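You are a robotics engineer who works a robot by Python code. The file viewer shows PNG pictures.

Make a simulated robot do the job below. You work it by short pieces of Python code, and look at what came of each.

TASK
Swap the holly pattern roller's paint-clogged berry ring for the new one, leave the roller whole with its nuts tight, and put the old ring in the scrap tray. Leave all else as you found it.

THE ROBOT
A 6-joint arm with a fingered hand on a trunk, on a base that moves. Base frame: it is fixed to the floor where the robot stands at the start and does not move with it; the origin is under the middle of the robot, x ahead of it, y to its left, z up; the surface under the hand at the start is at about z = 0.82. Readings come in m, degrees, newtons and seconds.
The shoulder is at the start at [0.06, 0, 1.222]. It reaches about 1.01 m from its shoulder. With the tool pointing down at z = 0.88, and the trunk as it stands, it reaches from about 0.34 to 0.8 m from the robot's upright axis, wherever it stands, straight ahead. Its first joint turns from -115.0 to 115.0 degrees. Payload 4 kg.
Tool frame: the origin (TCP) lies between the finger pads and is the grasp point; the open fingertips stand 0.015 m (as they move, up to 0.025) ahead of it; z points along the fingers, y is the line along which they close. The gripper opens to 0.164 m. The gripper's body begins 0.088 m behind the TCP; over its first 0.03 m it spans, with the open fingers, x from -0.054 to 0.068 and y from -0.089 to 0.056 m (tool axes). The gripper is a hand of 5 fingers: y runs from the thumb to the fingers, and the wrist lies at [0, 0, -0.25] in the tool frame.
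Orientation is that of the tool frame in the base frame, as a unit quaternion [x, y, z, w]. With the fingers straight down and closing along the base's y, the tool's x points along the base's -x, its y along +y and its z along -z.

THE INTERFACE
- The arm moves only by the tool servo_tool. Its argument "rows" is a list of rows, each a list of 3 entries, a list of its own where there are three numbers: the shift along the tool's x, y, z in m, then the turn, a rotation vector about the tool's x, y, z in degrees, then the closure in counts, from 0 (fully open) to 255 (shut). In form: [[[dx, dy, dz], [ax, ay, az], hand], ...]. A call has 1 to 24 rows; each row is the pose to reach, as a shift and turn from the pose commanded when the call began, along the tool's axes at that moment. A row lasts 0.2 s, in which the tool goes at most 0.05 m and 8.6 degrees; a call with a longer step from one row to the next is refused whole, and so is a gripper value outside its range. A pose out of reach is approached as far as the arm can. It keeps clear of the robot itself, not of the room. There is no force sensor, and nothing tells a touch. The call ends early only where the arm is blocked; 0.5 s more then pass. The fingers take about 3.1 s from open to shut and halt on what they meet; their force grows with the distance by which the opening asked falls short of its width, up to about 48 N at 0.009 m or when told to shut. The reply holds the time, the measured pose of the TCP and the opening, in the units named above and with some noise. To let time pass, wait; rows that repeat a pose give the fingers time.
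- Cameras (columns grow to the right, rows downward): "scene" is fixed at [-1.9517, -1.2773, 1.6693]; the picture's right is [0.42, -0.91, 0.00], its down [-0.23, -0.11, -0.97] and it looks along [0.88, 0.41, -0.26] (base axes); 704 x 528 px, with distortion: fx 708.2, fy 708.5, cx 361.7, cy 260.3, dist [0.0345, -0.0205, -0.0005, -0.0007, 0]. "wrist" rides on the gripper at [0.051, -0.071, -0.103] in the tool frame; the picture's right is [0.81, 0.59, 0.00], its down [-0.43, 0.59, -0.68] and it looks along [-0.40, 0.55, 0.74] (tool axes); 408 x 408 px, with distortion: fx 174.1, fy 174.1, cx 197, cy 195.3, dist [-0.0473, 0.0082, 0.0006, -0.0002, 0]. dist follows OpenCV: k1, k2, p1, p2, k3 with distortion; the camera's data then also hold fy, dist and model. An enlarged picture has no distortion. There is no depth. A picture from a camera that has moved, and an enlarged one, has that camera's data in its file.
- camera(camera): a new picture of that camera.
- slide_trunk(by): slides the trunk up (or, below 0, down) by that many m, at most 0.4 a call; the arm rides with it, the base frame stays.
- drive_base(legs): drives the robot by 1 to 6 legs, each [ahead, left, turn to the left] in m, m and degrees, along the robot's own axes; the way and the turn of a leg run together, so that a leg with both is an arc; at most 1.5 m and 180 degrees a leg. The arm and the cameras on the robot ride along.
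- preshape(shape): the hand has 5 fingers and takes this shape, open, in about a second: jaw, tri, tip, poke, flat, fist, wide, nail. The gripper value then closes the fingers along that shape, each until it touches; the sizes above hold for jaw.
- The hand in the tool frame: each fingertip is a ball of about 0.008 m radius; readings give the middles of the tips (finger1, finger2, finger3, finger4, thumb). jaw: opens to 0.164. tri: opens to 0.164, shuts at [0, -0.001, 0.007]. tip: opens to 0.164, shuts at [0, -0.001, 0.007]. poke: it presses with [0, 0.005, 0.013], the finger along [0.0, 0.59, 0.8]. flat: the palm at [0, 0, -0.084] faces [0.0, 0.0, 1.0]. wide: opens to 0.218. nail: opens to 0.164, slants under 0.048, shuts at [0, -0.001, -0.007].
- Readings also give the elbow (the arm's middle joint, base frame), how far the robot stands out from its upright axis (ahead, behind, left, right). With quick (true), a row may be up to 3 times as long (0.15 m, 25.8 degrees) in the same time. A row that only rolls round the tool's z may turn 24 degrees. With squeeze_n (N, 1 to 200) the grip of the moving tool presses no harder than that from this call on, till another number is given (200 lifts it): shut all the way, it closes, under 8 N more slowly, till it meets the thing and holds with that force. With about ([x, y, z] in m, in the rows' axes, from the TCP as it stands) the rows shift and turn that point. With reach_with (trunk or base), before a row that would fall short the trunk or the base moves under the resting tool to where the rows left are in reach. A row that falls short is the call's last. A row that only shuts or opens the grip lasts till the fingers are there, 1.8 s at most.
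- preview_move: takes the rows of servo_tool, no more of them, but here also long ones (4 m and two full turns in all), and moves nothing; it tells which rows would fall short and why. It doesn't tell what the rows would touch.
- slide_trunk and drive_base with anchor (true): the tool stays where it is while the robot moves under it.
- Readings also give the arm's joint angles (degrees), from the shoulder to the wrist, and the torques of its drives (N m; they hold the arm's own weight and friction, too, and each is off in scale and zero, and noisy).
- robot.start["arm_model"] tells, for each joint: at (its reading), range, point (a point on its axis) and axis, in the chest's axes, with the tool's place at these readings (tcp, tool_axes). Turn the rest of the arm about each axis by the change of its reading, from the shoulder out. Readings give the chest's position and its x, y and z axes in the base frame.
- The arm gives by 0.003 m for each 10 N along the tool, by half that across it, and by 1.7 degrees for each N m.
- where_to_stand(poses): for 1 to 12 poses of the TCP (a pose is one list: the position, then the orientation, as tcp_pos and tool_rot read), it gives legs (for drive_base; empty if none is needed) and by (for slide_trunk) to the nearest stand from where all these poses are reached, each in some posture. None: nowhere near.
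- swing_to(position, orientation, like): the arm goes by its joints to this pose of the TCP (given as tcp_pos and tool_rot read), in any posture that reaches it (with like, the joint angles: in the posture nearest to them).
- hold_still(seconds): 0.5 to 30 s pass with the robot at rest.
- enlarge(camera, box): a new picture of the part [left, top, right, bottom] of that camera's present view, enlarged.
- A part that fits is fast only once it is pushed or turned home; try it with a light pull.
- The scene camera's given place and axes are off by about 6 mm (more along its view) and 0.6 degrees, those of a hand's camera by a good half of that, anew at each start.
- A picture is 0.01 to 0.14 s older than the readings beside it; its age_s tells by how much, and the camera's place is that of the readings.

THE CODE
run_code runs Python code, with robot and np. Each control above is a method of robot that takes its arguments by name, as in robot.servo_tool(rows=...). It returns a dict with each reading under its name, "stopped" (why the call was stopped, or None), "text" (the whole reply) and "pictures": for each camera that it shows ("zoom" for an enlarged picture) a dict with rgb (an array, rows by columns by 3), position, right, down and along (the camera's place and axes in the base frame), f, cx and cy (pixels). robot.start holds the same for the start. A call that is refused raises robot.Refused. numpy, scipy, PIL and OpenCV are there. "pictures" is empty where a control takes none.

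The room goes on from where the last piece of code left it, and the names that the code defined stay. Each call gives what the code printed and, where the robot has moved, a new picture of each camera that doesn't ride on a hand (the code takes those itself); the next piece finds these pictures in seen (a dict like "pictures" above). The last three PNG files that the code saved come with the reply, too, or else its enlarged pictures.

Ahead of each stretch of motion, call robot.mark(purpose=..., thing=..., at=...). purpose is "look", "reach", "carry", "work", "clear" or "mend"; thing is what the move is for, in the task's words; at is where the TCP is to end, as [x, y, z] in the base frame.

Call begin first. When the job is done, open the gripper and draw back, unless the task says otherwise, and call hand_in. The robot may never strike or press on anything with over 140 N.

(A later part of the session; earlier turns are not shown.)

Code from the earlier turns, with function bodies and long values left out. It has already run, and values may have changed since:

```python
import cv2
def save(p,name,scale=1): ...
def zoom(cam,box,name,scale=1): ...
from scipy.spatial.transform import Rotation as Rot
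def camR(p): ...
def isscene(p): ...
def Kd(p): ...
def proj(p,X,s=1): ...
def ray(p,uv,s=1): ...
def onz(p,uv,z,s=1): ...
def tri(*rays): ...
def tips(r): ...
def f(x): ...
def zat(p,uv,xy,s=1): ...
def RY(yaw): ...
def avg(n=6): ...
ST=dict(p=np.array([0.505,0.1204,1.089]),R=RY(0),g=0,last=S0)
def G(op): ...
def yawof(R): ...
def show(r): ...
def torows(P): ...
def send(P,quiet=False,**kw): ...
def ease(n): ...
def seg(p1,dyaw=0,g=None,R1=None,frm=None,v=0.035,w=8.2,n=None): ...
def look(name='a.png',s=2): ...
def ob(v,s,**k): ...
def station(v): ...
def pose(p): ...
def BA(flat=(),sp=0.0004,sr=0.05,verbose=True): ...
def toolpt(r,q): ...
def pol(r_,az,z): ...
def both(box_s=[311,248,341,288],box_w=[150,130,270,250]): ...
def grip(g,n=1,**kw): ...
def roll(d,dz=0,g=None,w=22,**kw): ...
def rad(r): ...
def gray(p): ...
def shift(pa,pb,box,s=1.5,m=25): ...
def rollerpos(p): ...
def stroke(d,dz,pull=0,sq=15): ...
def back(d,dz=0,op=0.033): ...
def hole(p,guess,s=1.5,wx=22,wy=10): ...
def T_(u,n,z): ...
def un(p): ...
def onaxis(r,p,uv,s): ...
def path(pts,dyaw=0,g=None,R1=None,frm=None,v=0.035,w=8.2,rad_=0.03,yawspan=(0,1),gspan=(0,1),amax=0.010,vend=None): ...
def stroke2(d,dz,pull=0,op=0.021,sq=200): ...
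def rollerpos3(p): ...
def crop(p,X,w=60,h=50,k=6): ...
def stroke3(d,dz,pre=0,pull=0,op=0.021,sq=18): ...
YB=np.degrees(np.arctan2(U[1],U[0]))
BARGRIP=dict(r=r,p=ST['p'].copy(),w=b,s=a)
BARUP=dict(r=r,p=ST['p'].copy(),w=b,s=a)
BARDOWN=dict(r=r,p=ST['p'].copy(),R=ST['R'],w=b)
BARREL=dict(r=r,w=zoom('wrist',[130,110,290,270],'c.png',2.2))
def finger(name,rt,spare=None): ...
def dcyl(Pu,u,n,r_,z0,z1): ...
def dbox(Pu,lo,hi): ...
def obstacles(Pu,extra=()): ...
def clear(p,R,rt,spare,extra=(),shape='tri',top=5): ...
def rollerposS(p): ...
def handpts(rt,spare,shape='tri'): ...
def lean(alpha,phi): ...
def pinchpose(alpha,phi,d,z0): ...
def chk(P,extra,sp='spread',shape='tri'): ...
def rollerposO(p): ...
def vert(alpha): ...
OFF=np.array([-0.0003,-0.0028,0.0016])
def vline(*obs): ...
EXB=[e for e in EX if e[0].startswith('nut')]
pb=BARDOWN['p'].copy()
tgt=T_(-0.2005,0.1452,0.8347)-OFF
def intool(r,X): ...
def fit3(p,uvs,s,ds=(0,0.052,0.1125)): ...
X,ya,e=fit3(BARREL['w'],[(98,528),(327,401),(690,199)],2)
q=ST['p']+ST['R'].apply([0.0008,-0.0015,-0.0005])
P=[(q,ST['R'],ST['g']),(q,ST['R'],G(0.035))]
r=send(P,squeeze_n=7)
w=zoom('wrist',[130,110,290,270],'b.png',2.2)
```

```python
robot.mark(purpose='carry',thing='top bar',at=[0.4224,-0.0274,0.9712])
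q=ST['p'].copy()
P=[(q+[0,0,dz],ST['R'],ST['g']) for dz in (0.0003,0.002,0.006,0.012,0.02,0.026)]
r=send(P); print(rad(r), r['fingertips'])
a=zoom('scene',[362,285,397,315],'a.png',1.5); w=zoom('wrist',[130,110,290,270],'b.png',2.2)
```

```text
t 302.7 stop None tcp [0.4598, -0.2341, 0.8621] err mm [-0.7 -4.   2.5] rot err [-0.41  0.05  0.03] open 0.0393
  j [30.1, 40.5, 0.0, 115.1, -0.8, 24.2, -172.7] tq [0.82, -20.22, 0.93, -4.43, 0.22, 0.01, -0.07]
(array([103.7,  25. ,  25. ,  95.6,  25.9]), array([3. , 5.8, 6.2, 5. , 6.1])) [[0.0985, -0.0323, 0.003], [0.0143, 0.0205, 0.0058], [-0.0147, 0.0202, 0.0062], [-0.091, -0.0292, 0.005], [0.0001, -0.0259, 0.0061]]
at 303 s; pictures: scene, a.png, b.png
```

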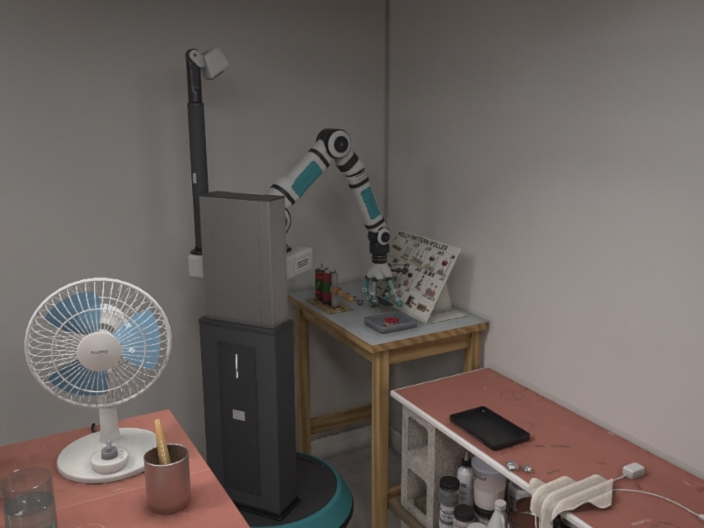

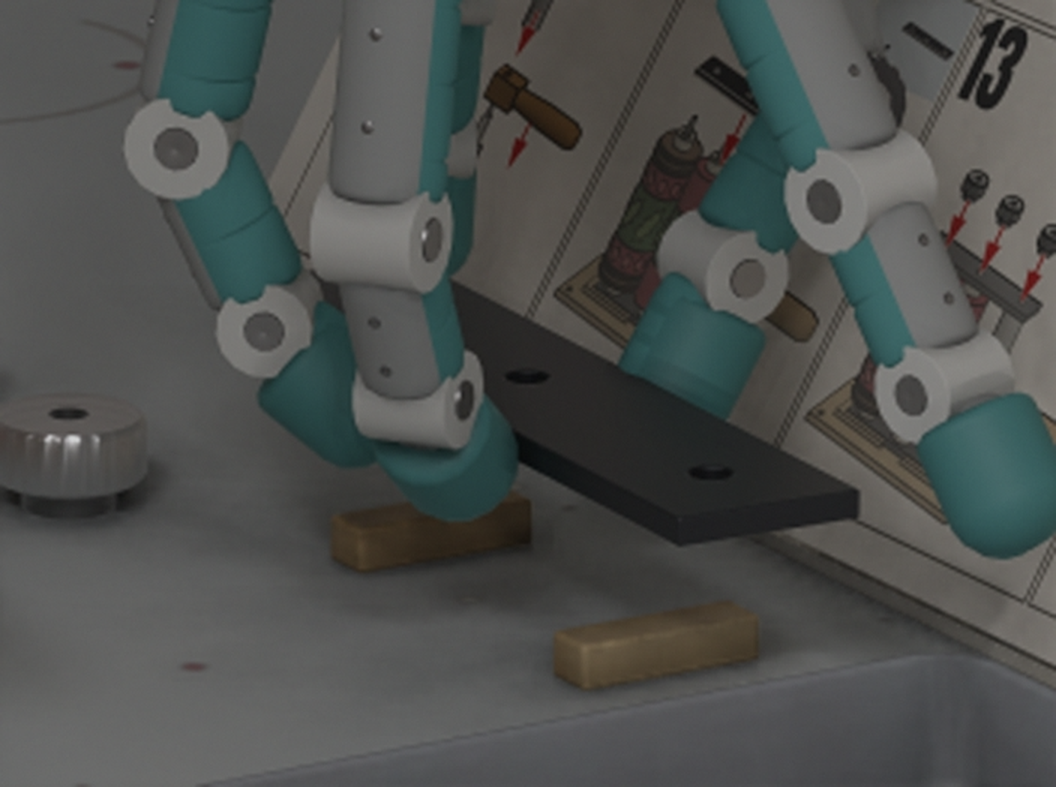

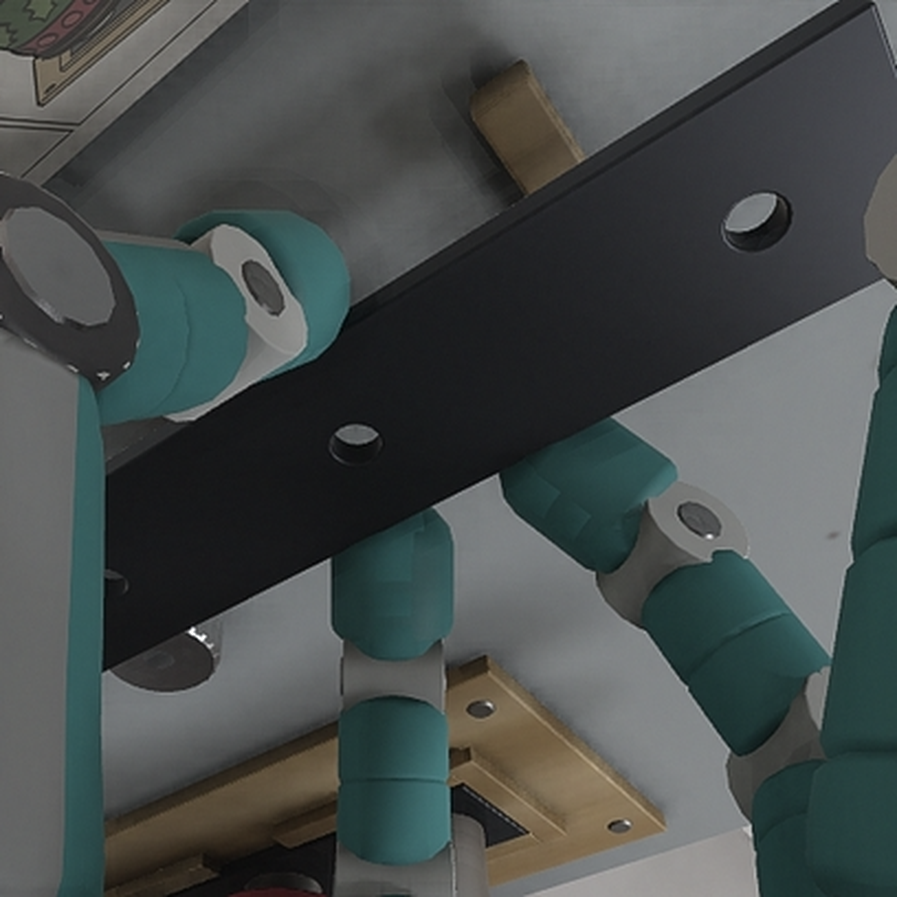

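```python
q=ST['p'].copy(); e=BARUP['p'].copy()
P=path([q+[0,0,0.07],T_(-0.15,0.10,1.018),np.r_[e[:2],1.022],e],R1=RY(YB),v=0.032,rad_=0.04,amax=0.007,vend=(0.015,0.007))
print(len(P),chk(P[:-4],EXB)); print(np.round([un(p_) for p_,_,_ in P],3))
r=send(P); print(rad(r))
a=zoom('scene',[311,248,341,288],'a.png',1.5); w=zoom('wrist',[130,110,290,270],'b.png',2.2); save(BARUP['s'],'c.png',1.5)
```

```text
16 [((27.5, 'f3', 'inkrod'), 11), ((30.1, 'f3', 'inkrod'), 10), ((31.4, 'f2', 'table'), 0), ((33.5, 'f2', 'postrod'), 9), ((40.5, 'th', 'card'), 1)]
[[-0.199  0.145  0.865]
 [-0.199  0.145  0.877]
 [-0.199  0.145  0.896]
 [-0.196  0.143  0.921]
 [-0.187  0.135  0.949]
 [-0.174  0.122  0.975]
 [-0.159  0.108  0.999]
 [-0.14   0.089  1.015]
 [-0.119  0.067  1.019]
 [-0.098  0.044  1.02 ]
 [-0.079  0.023  1.021]
 [-0.064  0.008  1.019]
 [-0.056 -0.002  1.012]
 [-0.055 -0.003  1.004]
 [-0.055 -0.003  0.998]
 [-0.055 -0.003  0.992]]
t 306.1 stop None tcp [0.4231, -0.0284, 0.9956] err mm [-1.  -1.8  3.1] rot err [ 0.15 -0.05 -0.02] open 0.0379
  j [4.7, 11.2, 0.0, 135.1, 0.3, 33.6, -149.3] tq [0.89, -13.38, 0.69, -5.2, 0.3, -0.17, -0.15]
(array([100. ,  25.5,  25. ,  95.6,  25.9]), array([2.6, 5.8, 6.2, 5. , 6.1]))
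at 306 s; pictures: scene, a.png, b.png, c.png
```

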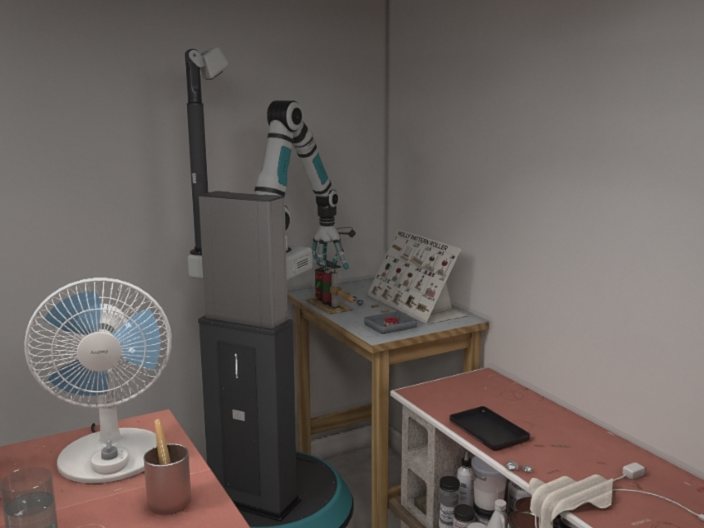

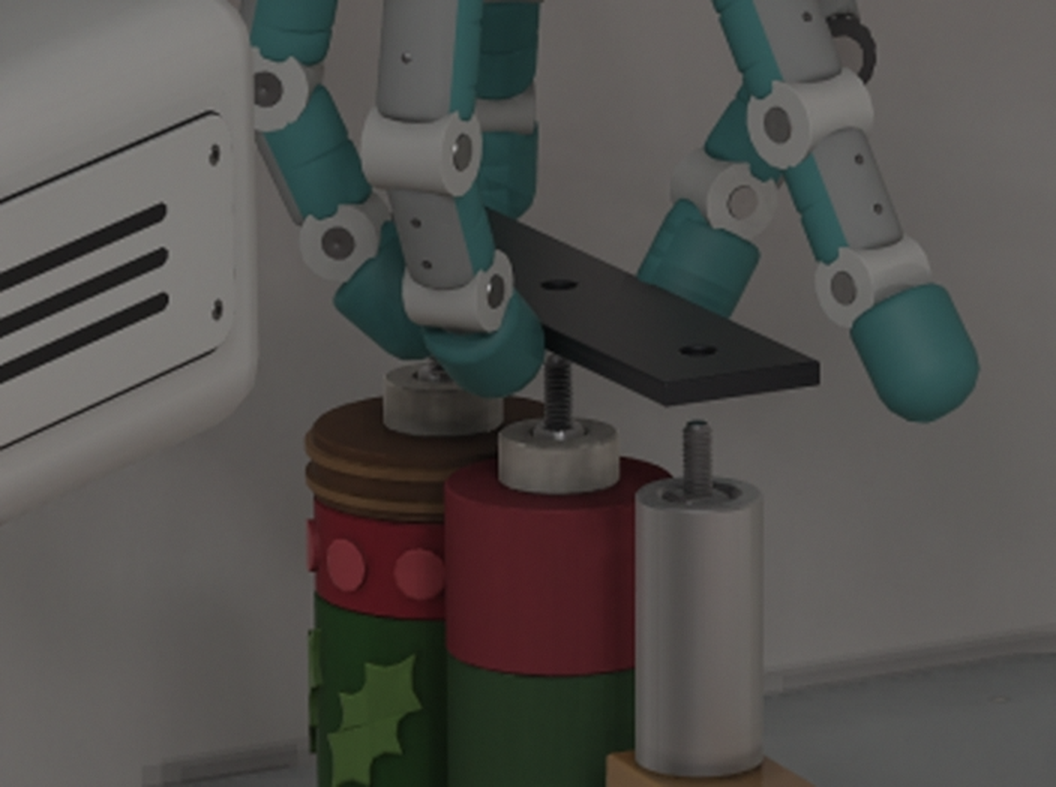

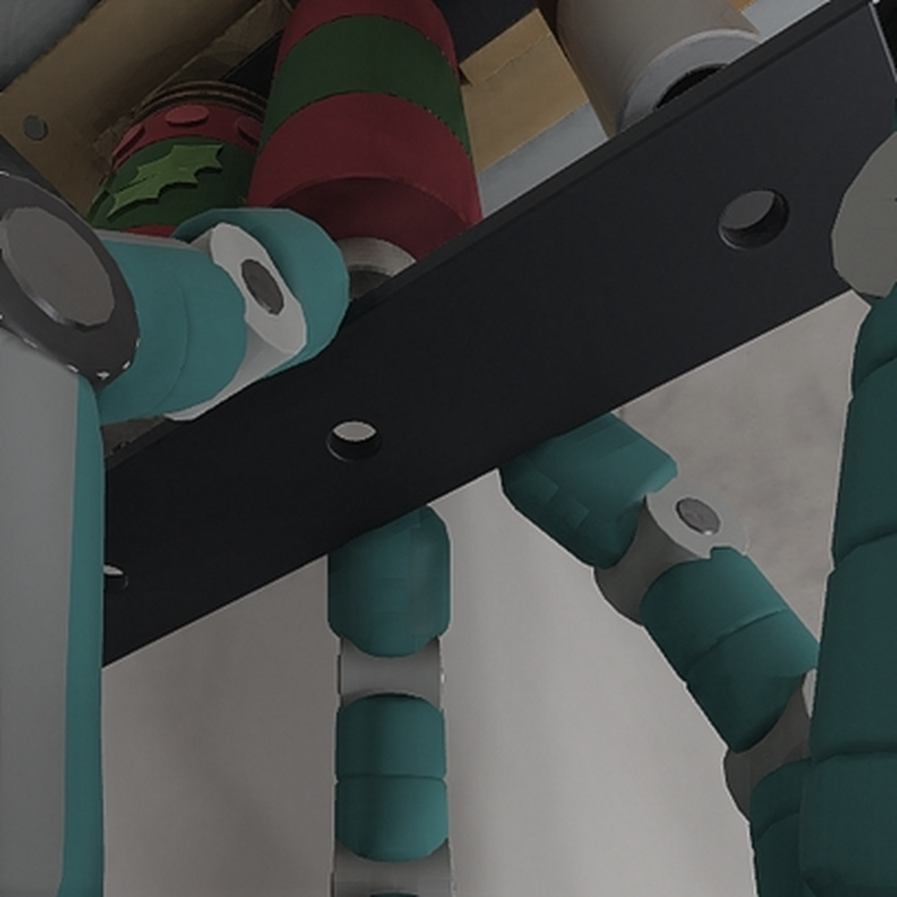

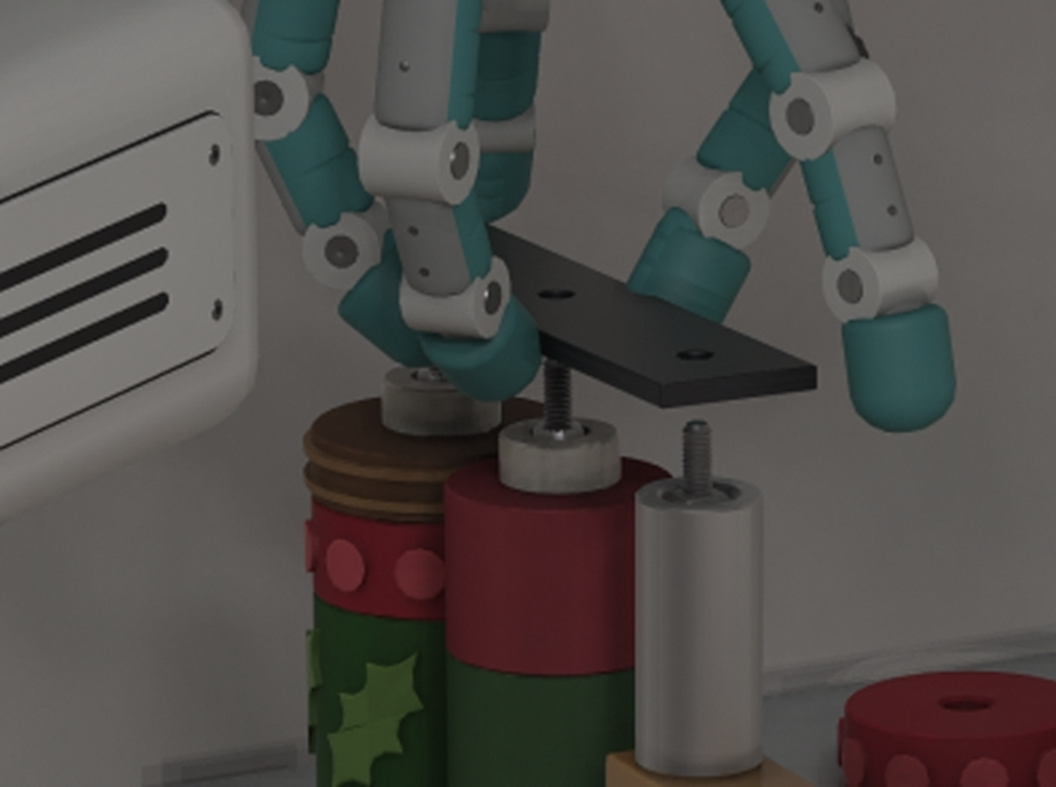

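```python
def cen(p,guess,s,wx,wy): return hole(p,guess,s,wx,wy)
for nm,(ps,pw,us,uw) in dict(now=(a,w,[(559,285),(699,349)],[(354,440),(753,218)]),up=(BARUP['s'],BARUP['w'],[(556,294),(695,354)],[(359,443),(761,225)])).items():
    for u_,v_ in zip(us,uw):
        uu=hole(ps,u_); X,e=tri(ray(ps,uu,1.5),ray(pw,v_,2.2)); print(nm,uu,np.round(X,4),np.round(un(X)*1000,1),e)
# hand shift from fixed features in the wrist picture
def wshift(pa,pb,box,s=2.2,m=12):
    x0,y0,x1,y1=[int(v/s) for v in box]; A=gray(pa)[y0:y1,x0:x1]
    X0,Y0=max(0,x0-m),max(0,y0-m); B=gray(pb)[Y0:y1+m,X0:x1+m]
    c=cv2.matchTemplate(B,A,cv2.TM_CCOEFF_NORMED); _,mx,_,(i,j)=cv2.minMaxLoc(c)
    def sub(a,b,d): return 0.5*(a-d)/(a-2*b+d) if a-2*b+d!=0 else 0
    di=sub(c[j,i-1],c[j,i],c[j,i+1]) if 0<i<c.shape[1]-1 else 0; dj=sub(c[j-1,i],c[j,i],c[j+1,i]) if 0<j<c.shape[0]-1 else 0
    return np.round([(X0+i+di-x0)*s,(Y0+j+dj-y0)*s,mx],2)
for nm,box,uv,z in [('post',(600,30,720,95),(660,70),0.9625),('inktop',(300,150,480,215),(390,180),0.951),('spacer',(362,228,425,262),(380,245),0.9545),('screw',(15,105,60,150),(35,128),0.824)]:
    d=wshift(BARUP['w'],w,box); Xa=onz(BARUP['w'],uv,z,2.2); Xb=onz(w,np.array(uv)+d[:2],z,2.2); print(nm,d,np.round((un(Xb)-un(Xa))*1000,1))
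print(np.round((un(np.array(w['position']))-un(np.array(BARUP['w']['position'])))*1000,1))
```

```text
now [557.9 285.6] [ 0.4284 -0.0256  0.991 ] [-51.2   0.2 991. ] [0.0004, 0.0004]
now [697.4 351.1] [ 0.3936 -0.0742  0.9911] [-111.     0.2  991.1] [0.0003, 0.0003]
up [555.4 294.7] [ 0.4279 -0.0252  0.9892] [-51.2  -0.4 989.2] [0.0004, 0.0004]
up [694.7 355.7] [ 0.3929 -0.074   0.9903] [-111.3   -0.5  990.3] [0.0004, 0.0004]
post [-2.93 -2.57  0.98] [ 0.1 -0.5  0. ]
inktop [-0.52 -2.05  0.97] [ 0.2 -0.7  0. ]
spacer [-0.24 -2.03  0.98] [ 0.3 -0.8  0. ]
screw [ 1.37 -1.46  0.84] [ 0.3 -0.7  0. ]
[-0.2 -0.3  1.4]
at 306 s; pictures: none, as the robot has not moved
```

```python
q=ST['p'].copy()
P=[(q+[0,0,-dz],ST['R'],ST['g']) for dz in (0.002,0.005,0.008,0.010,0.012,0.0135)]
r=send(P); print(rad(r))
a=zoom('scene',[311,248,341,288],'a.png',1.5); w=zoom('wrist',[130,110,290,270],'b.png',2.2)
```

```text
t 307.7 stop None tcp [0.4243, -0.0284, 0.9818] err mm [ 0.2 -1.8  2.8] rot err [ 0.21 -0.15 -0.02] open 0.0365
  j [4.8, 13.3, 0.0, 135.2, 0.3, 31.4, -149.4] tq [0.96, -13.14, 0.82, -5.3, 0.21, -0.16, -0.08]
(array([100. ,  23.8,  23.8,  95.6,  24.5]), array([2.6, 4.8, 6.4, 5. , 4.8]))
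at 308 s; pictures: scene, a.png, b.png
```

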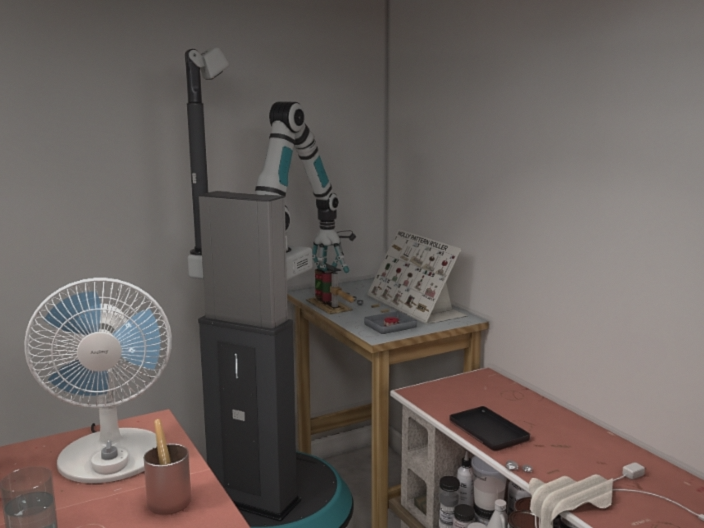

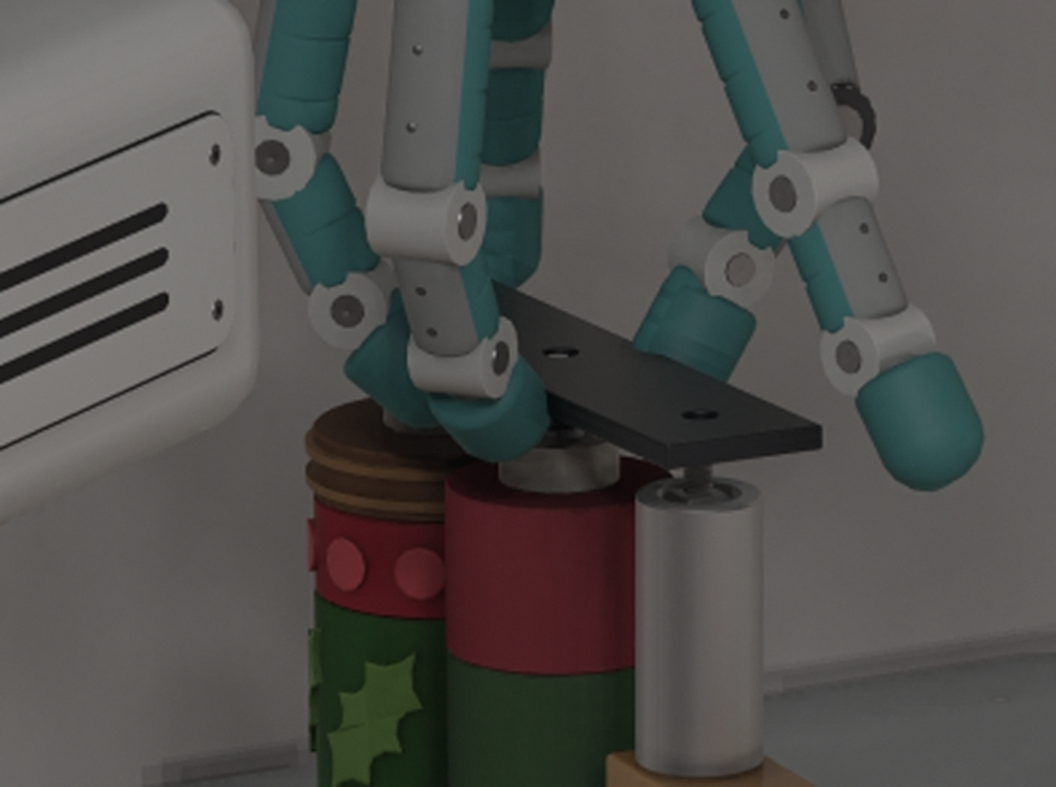

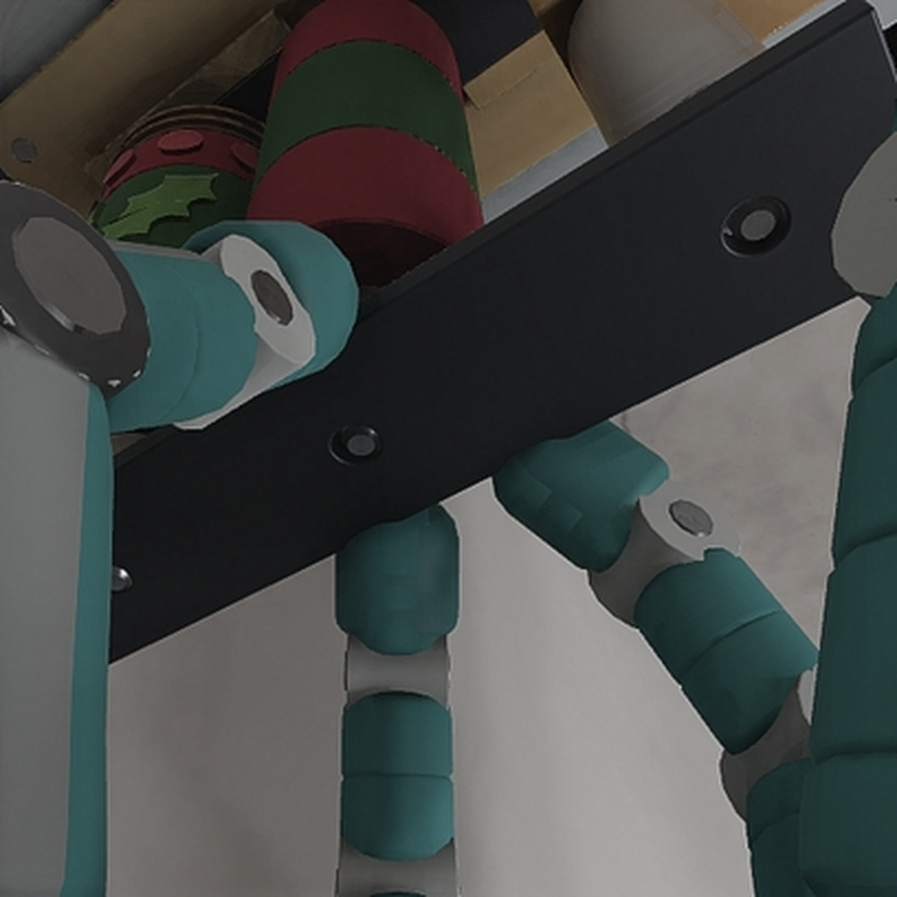

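```python
q=ST['p'].copy()
P=[(q+[0,0,-dz],ST['R'],ST['g']) for dz in (0.002,0.005,0.0075,0.009,0.010)]
r=send(P); print(rad(r))
a=zoom('scene',[311,248,341,288],'a.png',1.5); w=zoom('wrist',[130,110,290,270],'b.png',2.2); save(BARGRIP['s'],'c.png',1.5); print(rollerpos(a))
```

```text
t 309.2 stop None tcp [0.4233, -0.0286, 0.9713] err mm [-0.8 -2.   2.3] rot err [ 0.21 -0.15 -0.02] open 0.0347
  j [4.6, 14.8, 0.0, 135.3, 0.3, 29.7, -149.2] tq [0.9, -12.84, 0.72, -4.72, 0.28, -0.17, -0.08]
(array([106. ,  23.5,  24. , 100.8,  22.1]), array([-0.9,  6.7,  5.9,  2.4,  6. ]))
{'pat': array([-0.39,  0.06,  0.96]), 'bar': array([-0.72,  0.13,  0.98])}
at 309 s; pictures: scene, a.png, b.png, c.png
```

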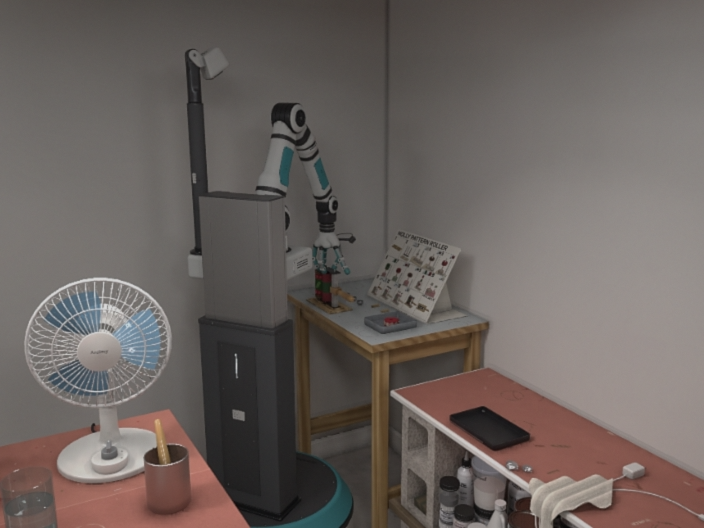

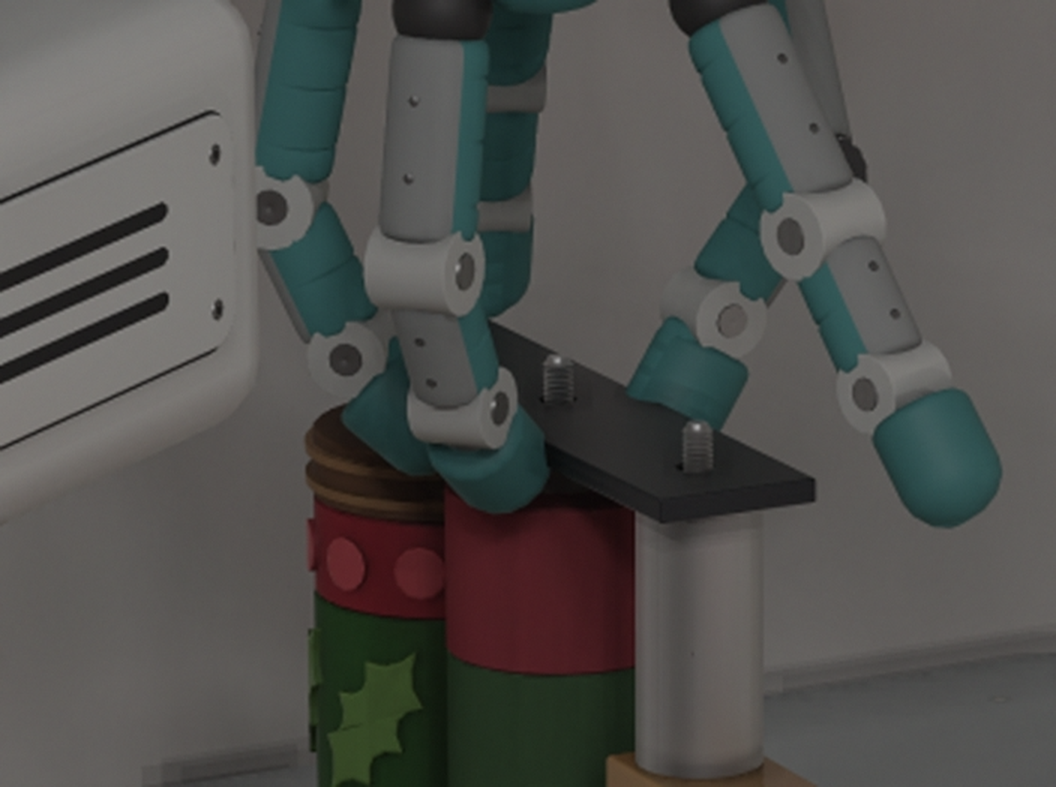

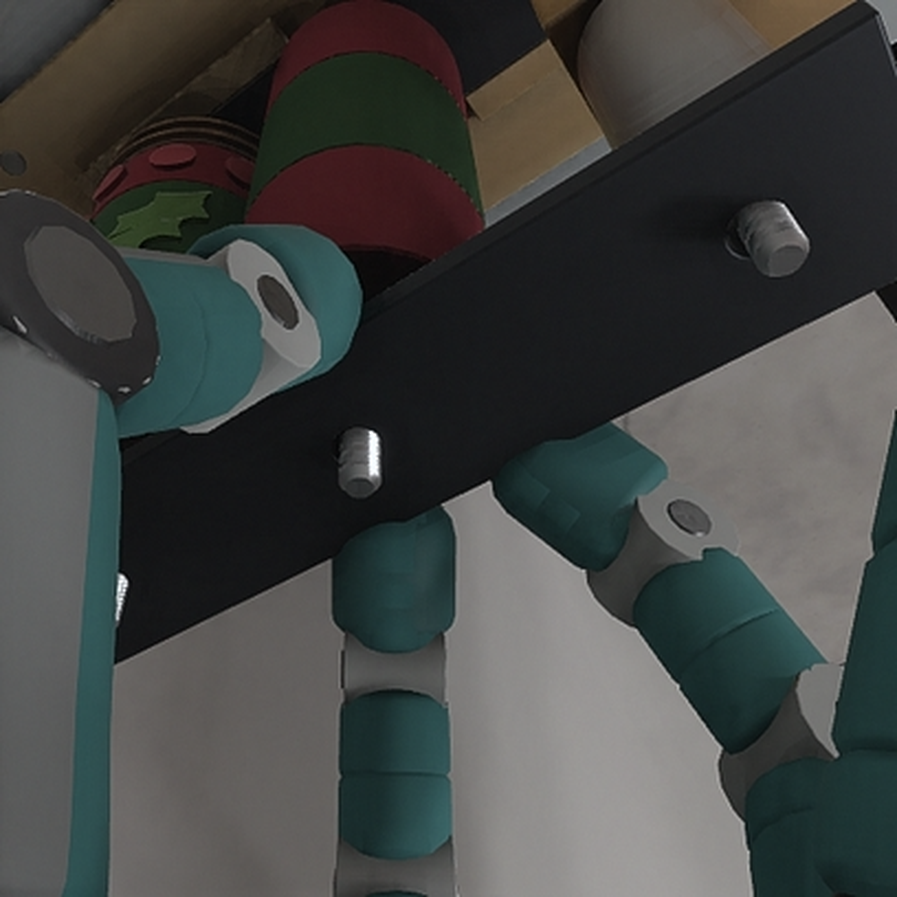

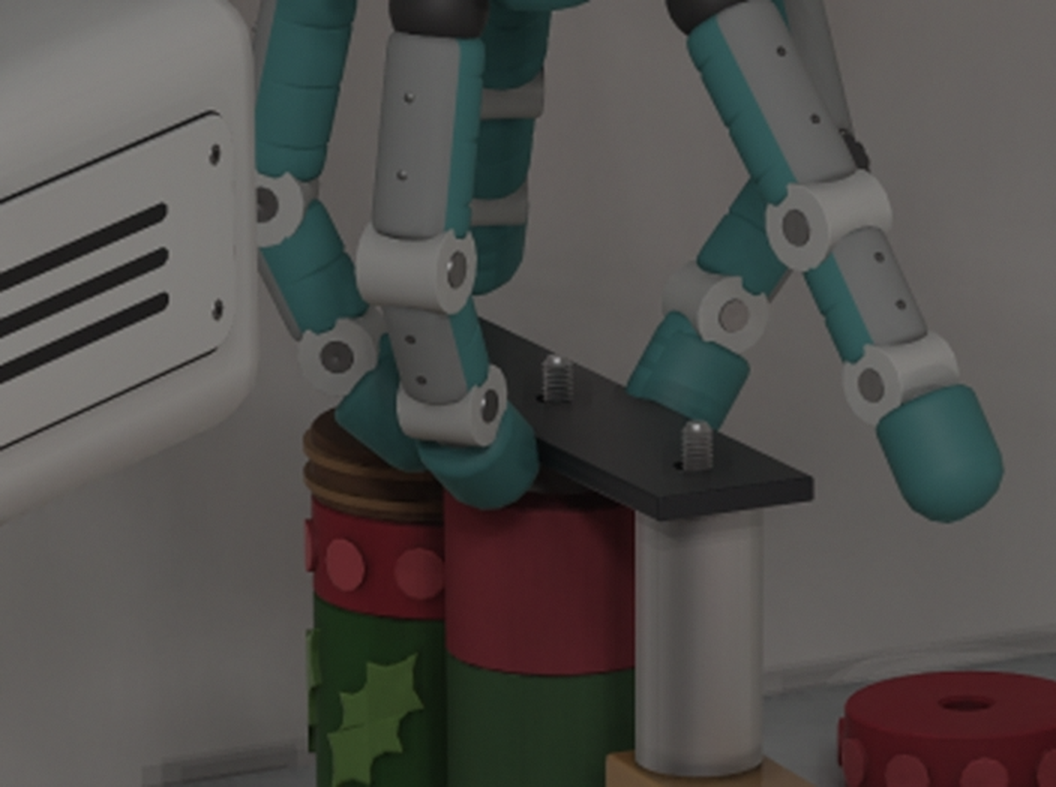

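```python
q=ST['p'].copy()
robot.mark(purpose='clear',thing='top bar',at=list(np.round(q+[0,0,0.05],4)))
P=[(q,ST['R'],G(0.056))]; P+=seg(q+[0,0,0.05],frm=P[-1],v=0.02)
r=send(P)
NT={1:np.array([0.5530,-0.0473,0.8347]),2:np.array([0.5190,-0.0939,0.8347]),3:np.array([0.4833,-0.1392,0.8347])}
robot.mark(purpose='reach',thing='thumb nut',at=list(np.round(NT[1]+[0,0,0.001],4)))
r=robot.preshape(shape='jaw'); ST['g']=0; print(r['opening'],r['stopped'])
h=NT[1]-OFF+[0,0,0.028]
P=path([np.r_[h[:2],1.02],h],R1=RY(70),g=G(0.040),v=0.016,rad_=0.05,yawspan=(0,0.6),gspan=(0,0.5),amax=0.006)
print(len(P)); print([(np.round(un(p_),3).tolist(),round(g)) for p_,_,g in P])
print(chk(P[:-3],[e for e in EXB if e[0]!='nut1'],shape='jaw'))
a=zoom('scene',[311,248,341,288],'a.png',1.5); print(rollerpos(a)); STUD=a
```

```text
t 311.9 stop None tcp [0.4243, -0.0291, 1.0215] err mm [ 0.2 -2.5  2.5] rot err [ 0.21 -0.15 -0.02] open 0.0556
  j [4.8, 7.5, 0.0, 134.7, 0.3, 37.7, -149.3] tq [1.29, -11.64, 0.73, -6.41, 0.29, 0.03, -0.15]
0.1543 None
19
[([-0.052, 0.002, 1.019], 7), ([-0.047, 0.011, 1.019], 23), ([-0.04, 0.025, 1.019], 45), ([-0.032, 0.039, 1.019], 68), ([-0.025, 0.053, 1.019], 90), ([-0.018, 0.068, 1.02], 113), ([-0.01, 0.082, 1.018], 136), ([-0.003, 0.095, 1.013], 159), ([0.002, 0.105, 1.003], 181), ([0.005, 0.111, 0.988], 193), ([0.006, 0.113, 0.972], 193), ([0.006, 0.113, 0.956], 193), ([0.006, 0.113, 0.94], 193), ([0.006, 0.113, 0.924], 193), ([0.006, 0.113, 0.909], 193), ([0.006, 0.113, 0.893], 193), ([0.006, 0.113, 0.877], 193), ([0.006, 0.113, 0.866], 193), ([0.006, 0.113, 0.861], 193)]
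[((26.9, 'f3', 'stud'), 4), ((29.5, 'f3', 'stud'), 3), ((31.8, 'f3', 'stud'), 5), ((39.8, 'f3', 'stud'), 2), ((42.1, 'f1', 'postrod'), 0)]
{'pat': array([-0.41, -0.04,  0.98]), 'bar': array([-0.86,  0.19,  0.97])}
at 313 s; pictures: scene, a.png
```

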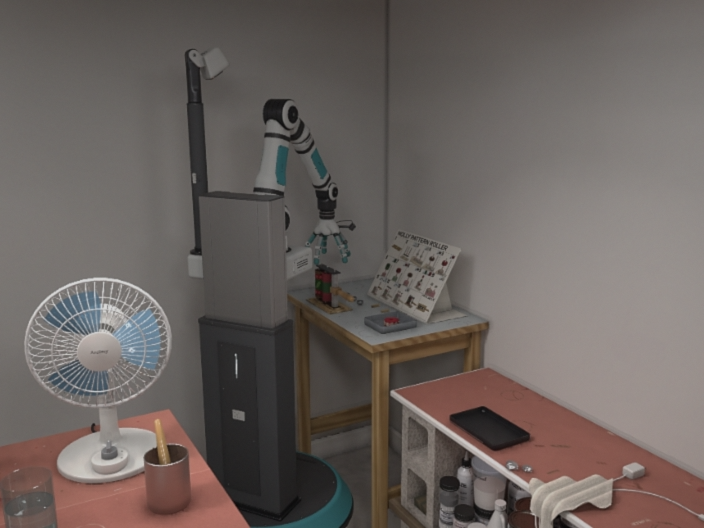

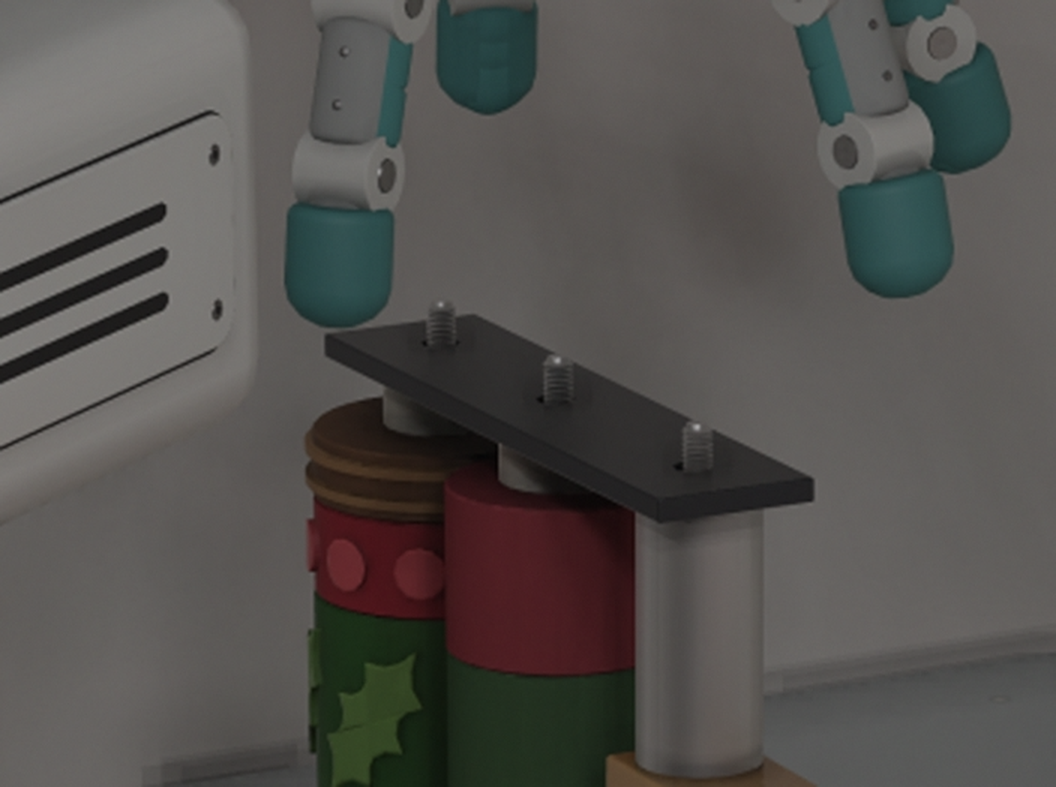

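```python
STUDW=zoom('wrist',[130,80,290,240],'c.png',2.2); STUDR=r
P=path([np.r_[h[:2],1.02],h],R1=RY(70),g=G(0.040),v=0.018,rad_=0.05,yawspan=(0,0.6),gspan=(0,0.62),amax=0.006)
print(len(P),chk(P[:-3],[e for e in EXB if e[0]!='nut1'],shape='jaw'))
r=send(P); print(rad(r))
a=zoom('scene',[335,280,370,310],'a.png',1.5); w=zoom('wrist',[150,110,270,230],'b.png',2.2)
```

```text
18 [((27.0, 'f3', 'stud'), 4), ((30.7, 'f3', 'stud'), 3), ((31.5, 'f3', 'stud'), 5), ((41.9, 'f3', 'stud'), 2), ((42.1, 'f3', 'stud'), 6)]
t 317.0 stop None tcp [0.5517, -0.0475, 0.8627] err mm [-1.6 -3.   1.6] rot err [ 0.16 -0.03  0.05] open 0.0403
  j [5.7, 43.0, 0.0, 109.0, 0.3, 27.9, -166.1] tq [0.31, -21.53, 0.69, -4.74, 0.27, -0.1, -0.03]
(array([28.6, 27.6, 27.8, 27.3, 28.5]), array([5.8, 7. , 6.2, 6.1, 6.3]))
at 317 s; pictures: scene, c.png, a.png, b.png
```

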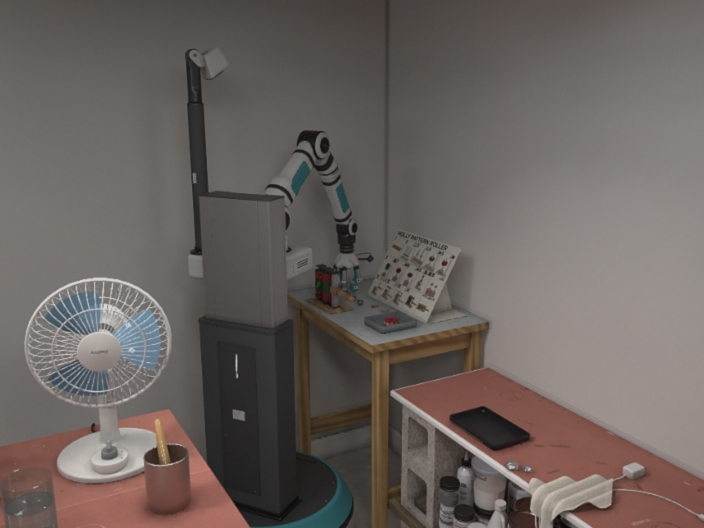

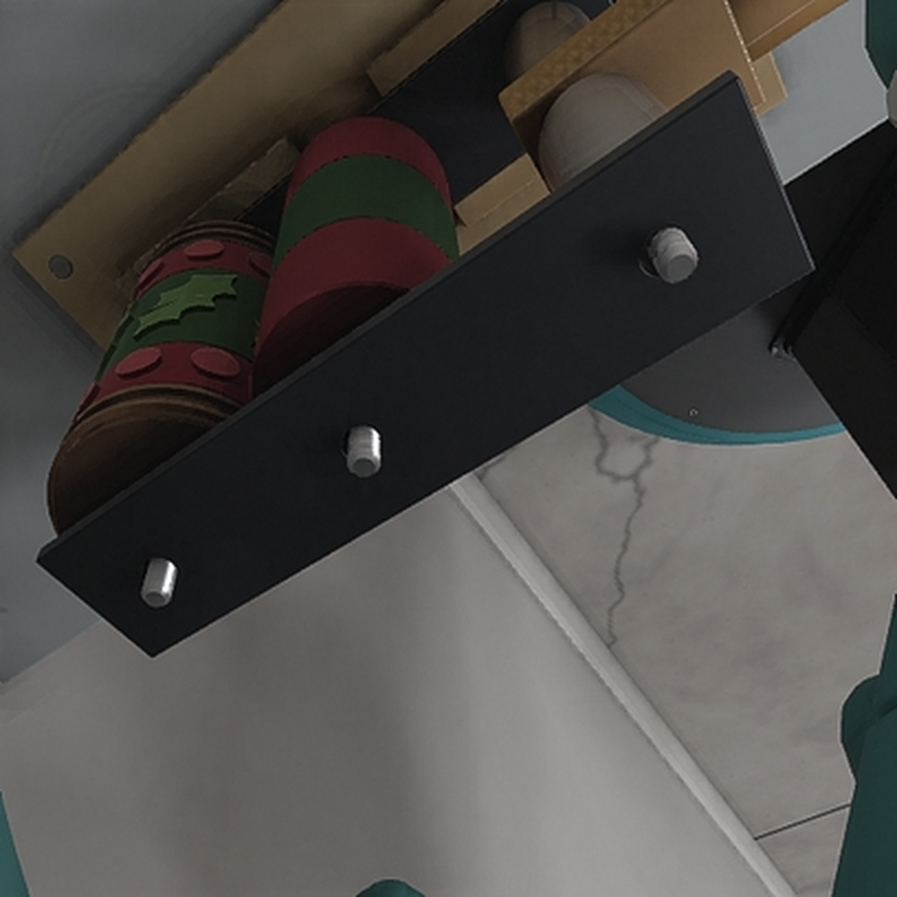

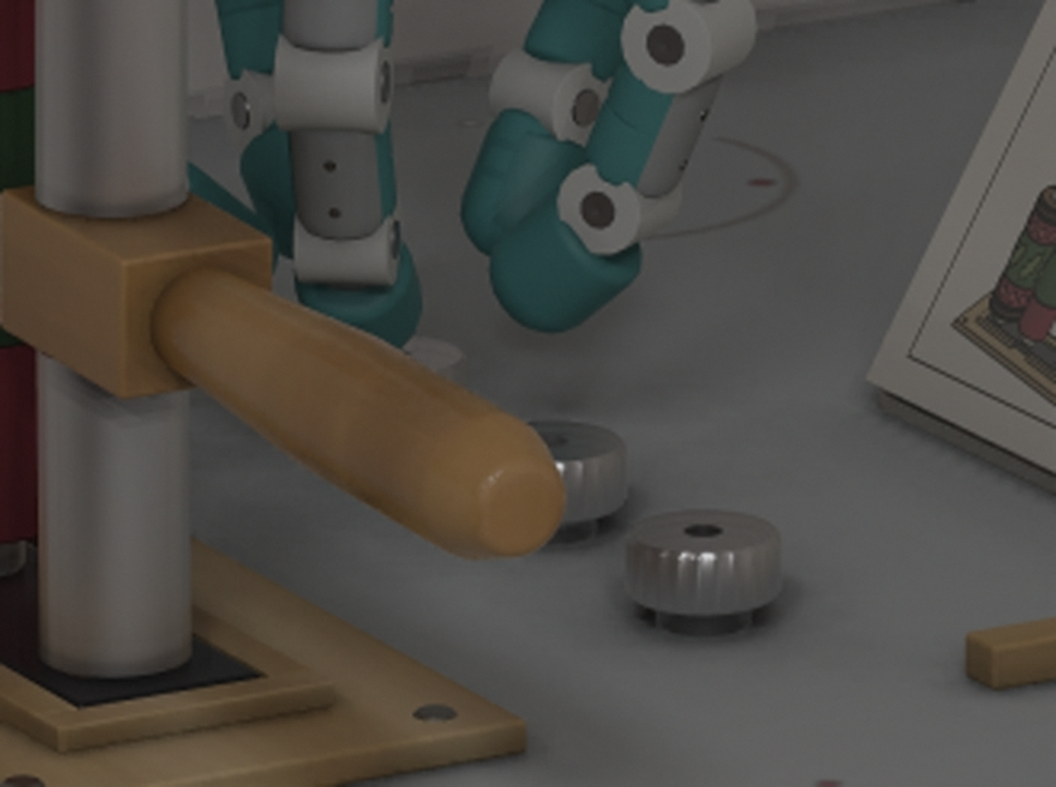

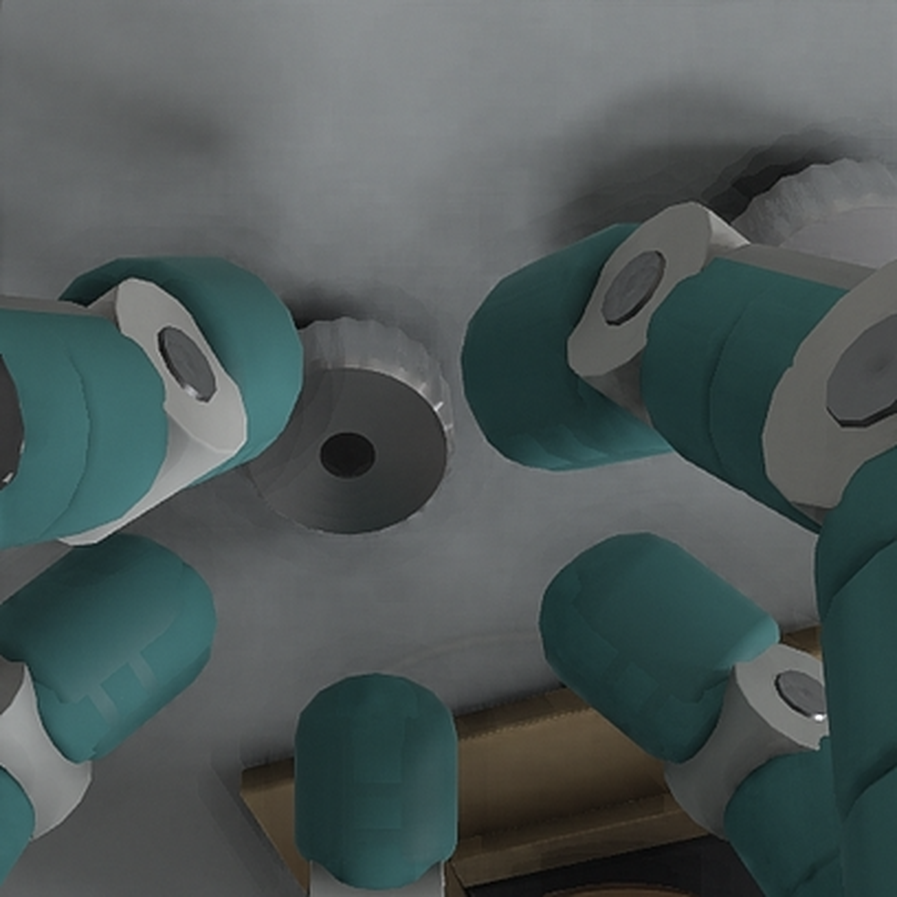

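```python
X=onz(w,(348,455),0.8347,2.2); print('nut1',np.round(X,4),intool(r,X))
for us,uw in zip([(441,303),(558,356),(697,423)],[(156,597),(365,467),(683,264)]):
    Xs,e=tri(ray(STUD,us,1.5),ray(STUDW,uw,2.2)); print(np.round(Xs,4),np.round(un(Xs)*1000,1),e)
# reference: where does the centred nut hole lie on the tool axis?
wz=zoom('wrist',[150,130,270,250],'b.png',2.2); print(onaxis(r,wz,(377,445),2.2))
```

```text
nut1 [ 0.5534 -0.0467  0.8347] [-1.2 -1.3 28. ]
[0.4578 0.0165 0.9762] [  0.1  -0.4 976.2] [0.0004, 0.0004]
[ 0.4274 -0.0259  0.9769] [-52.1  -0.4 976.9] [0.0004, 0.0004]
[ 0.3923 -0.0749  0.977 ] [-112.3   -0.5  977. ] [0.0006, 0.0006]
(array([0.0005, 0.0004, 0.0019]), [0.0006, 0.0006])
at 317 s; pictures: b.png
```

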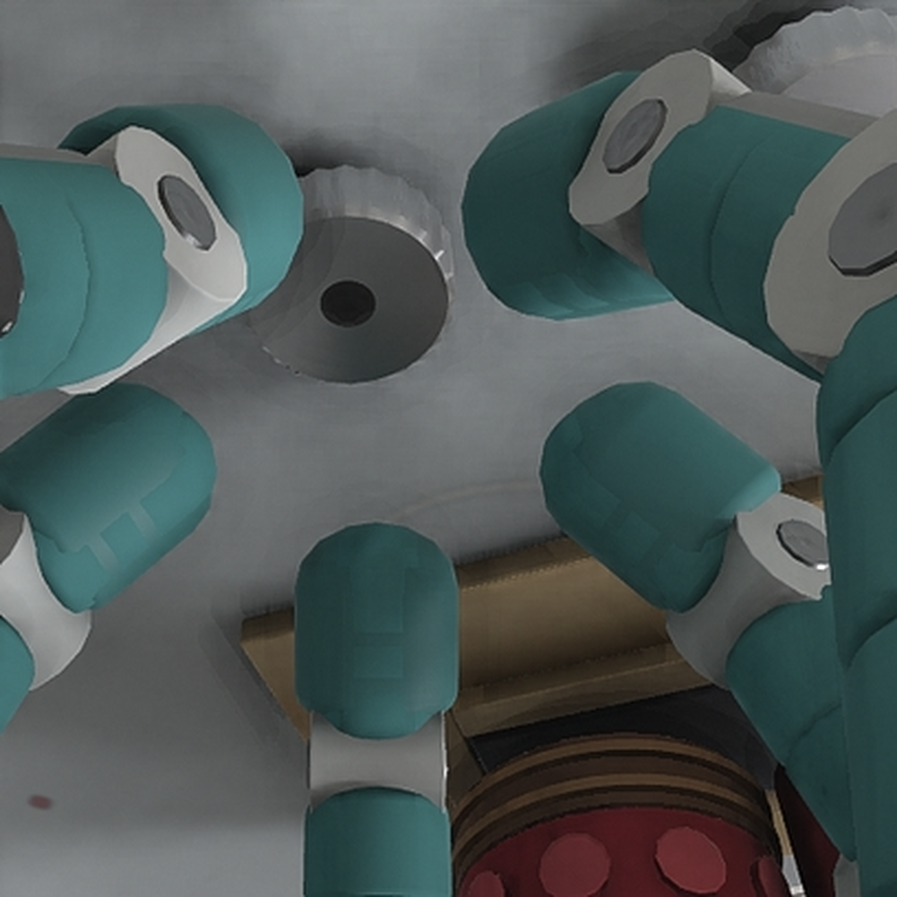

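```python
q=ST['p']+ST['R'].apply([-0.0022,-0.0020,0.0268])
P=path([np.r_[q[:2],q[2]+0.016],q],v=0.012,rad_=0.006,amax=0.005)
P+=[(q,ST['R'],G(0.021))]
r=send(P,squeeze_n=18); print(rad(r))
a=zoom('scene',[335,280,370,310],'a.png',1.5); w=zoom('wrist',[150,130,270,250],'b.png',2.2)
```

```text
t 319.6 stop None tcp [0.5554, -0.0463, 0.8369] err mm [-0.5 -3.2  2.6] rot err [ 0.16 -0.03  0.05] open 0.0238
  j [5.5, 46.9, 0.0, 107.3, 0.4, 25.7, -165.9] tq [1.0, -21.65, 0.79, -4.59, 0.21, -0.07, -0.07]
(array([18.4, 18.3, 18.3, 17.2, 17.5]), array([5.4, 6.1, 6.5, 5.2, 5.9]))
at 320 s; pictures: scene, a.png, b.png
```

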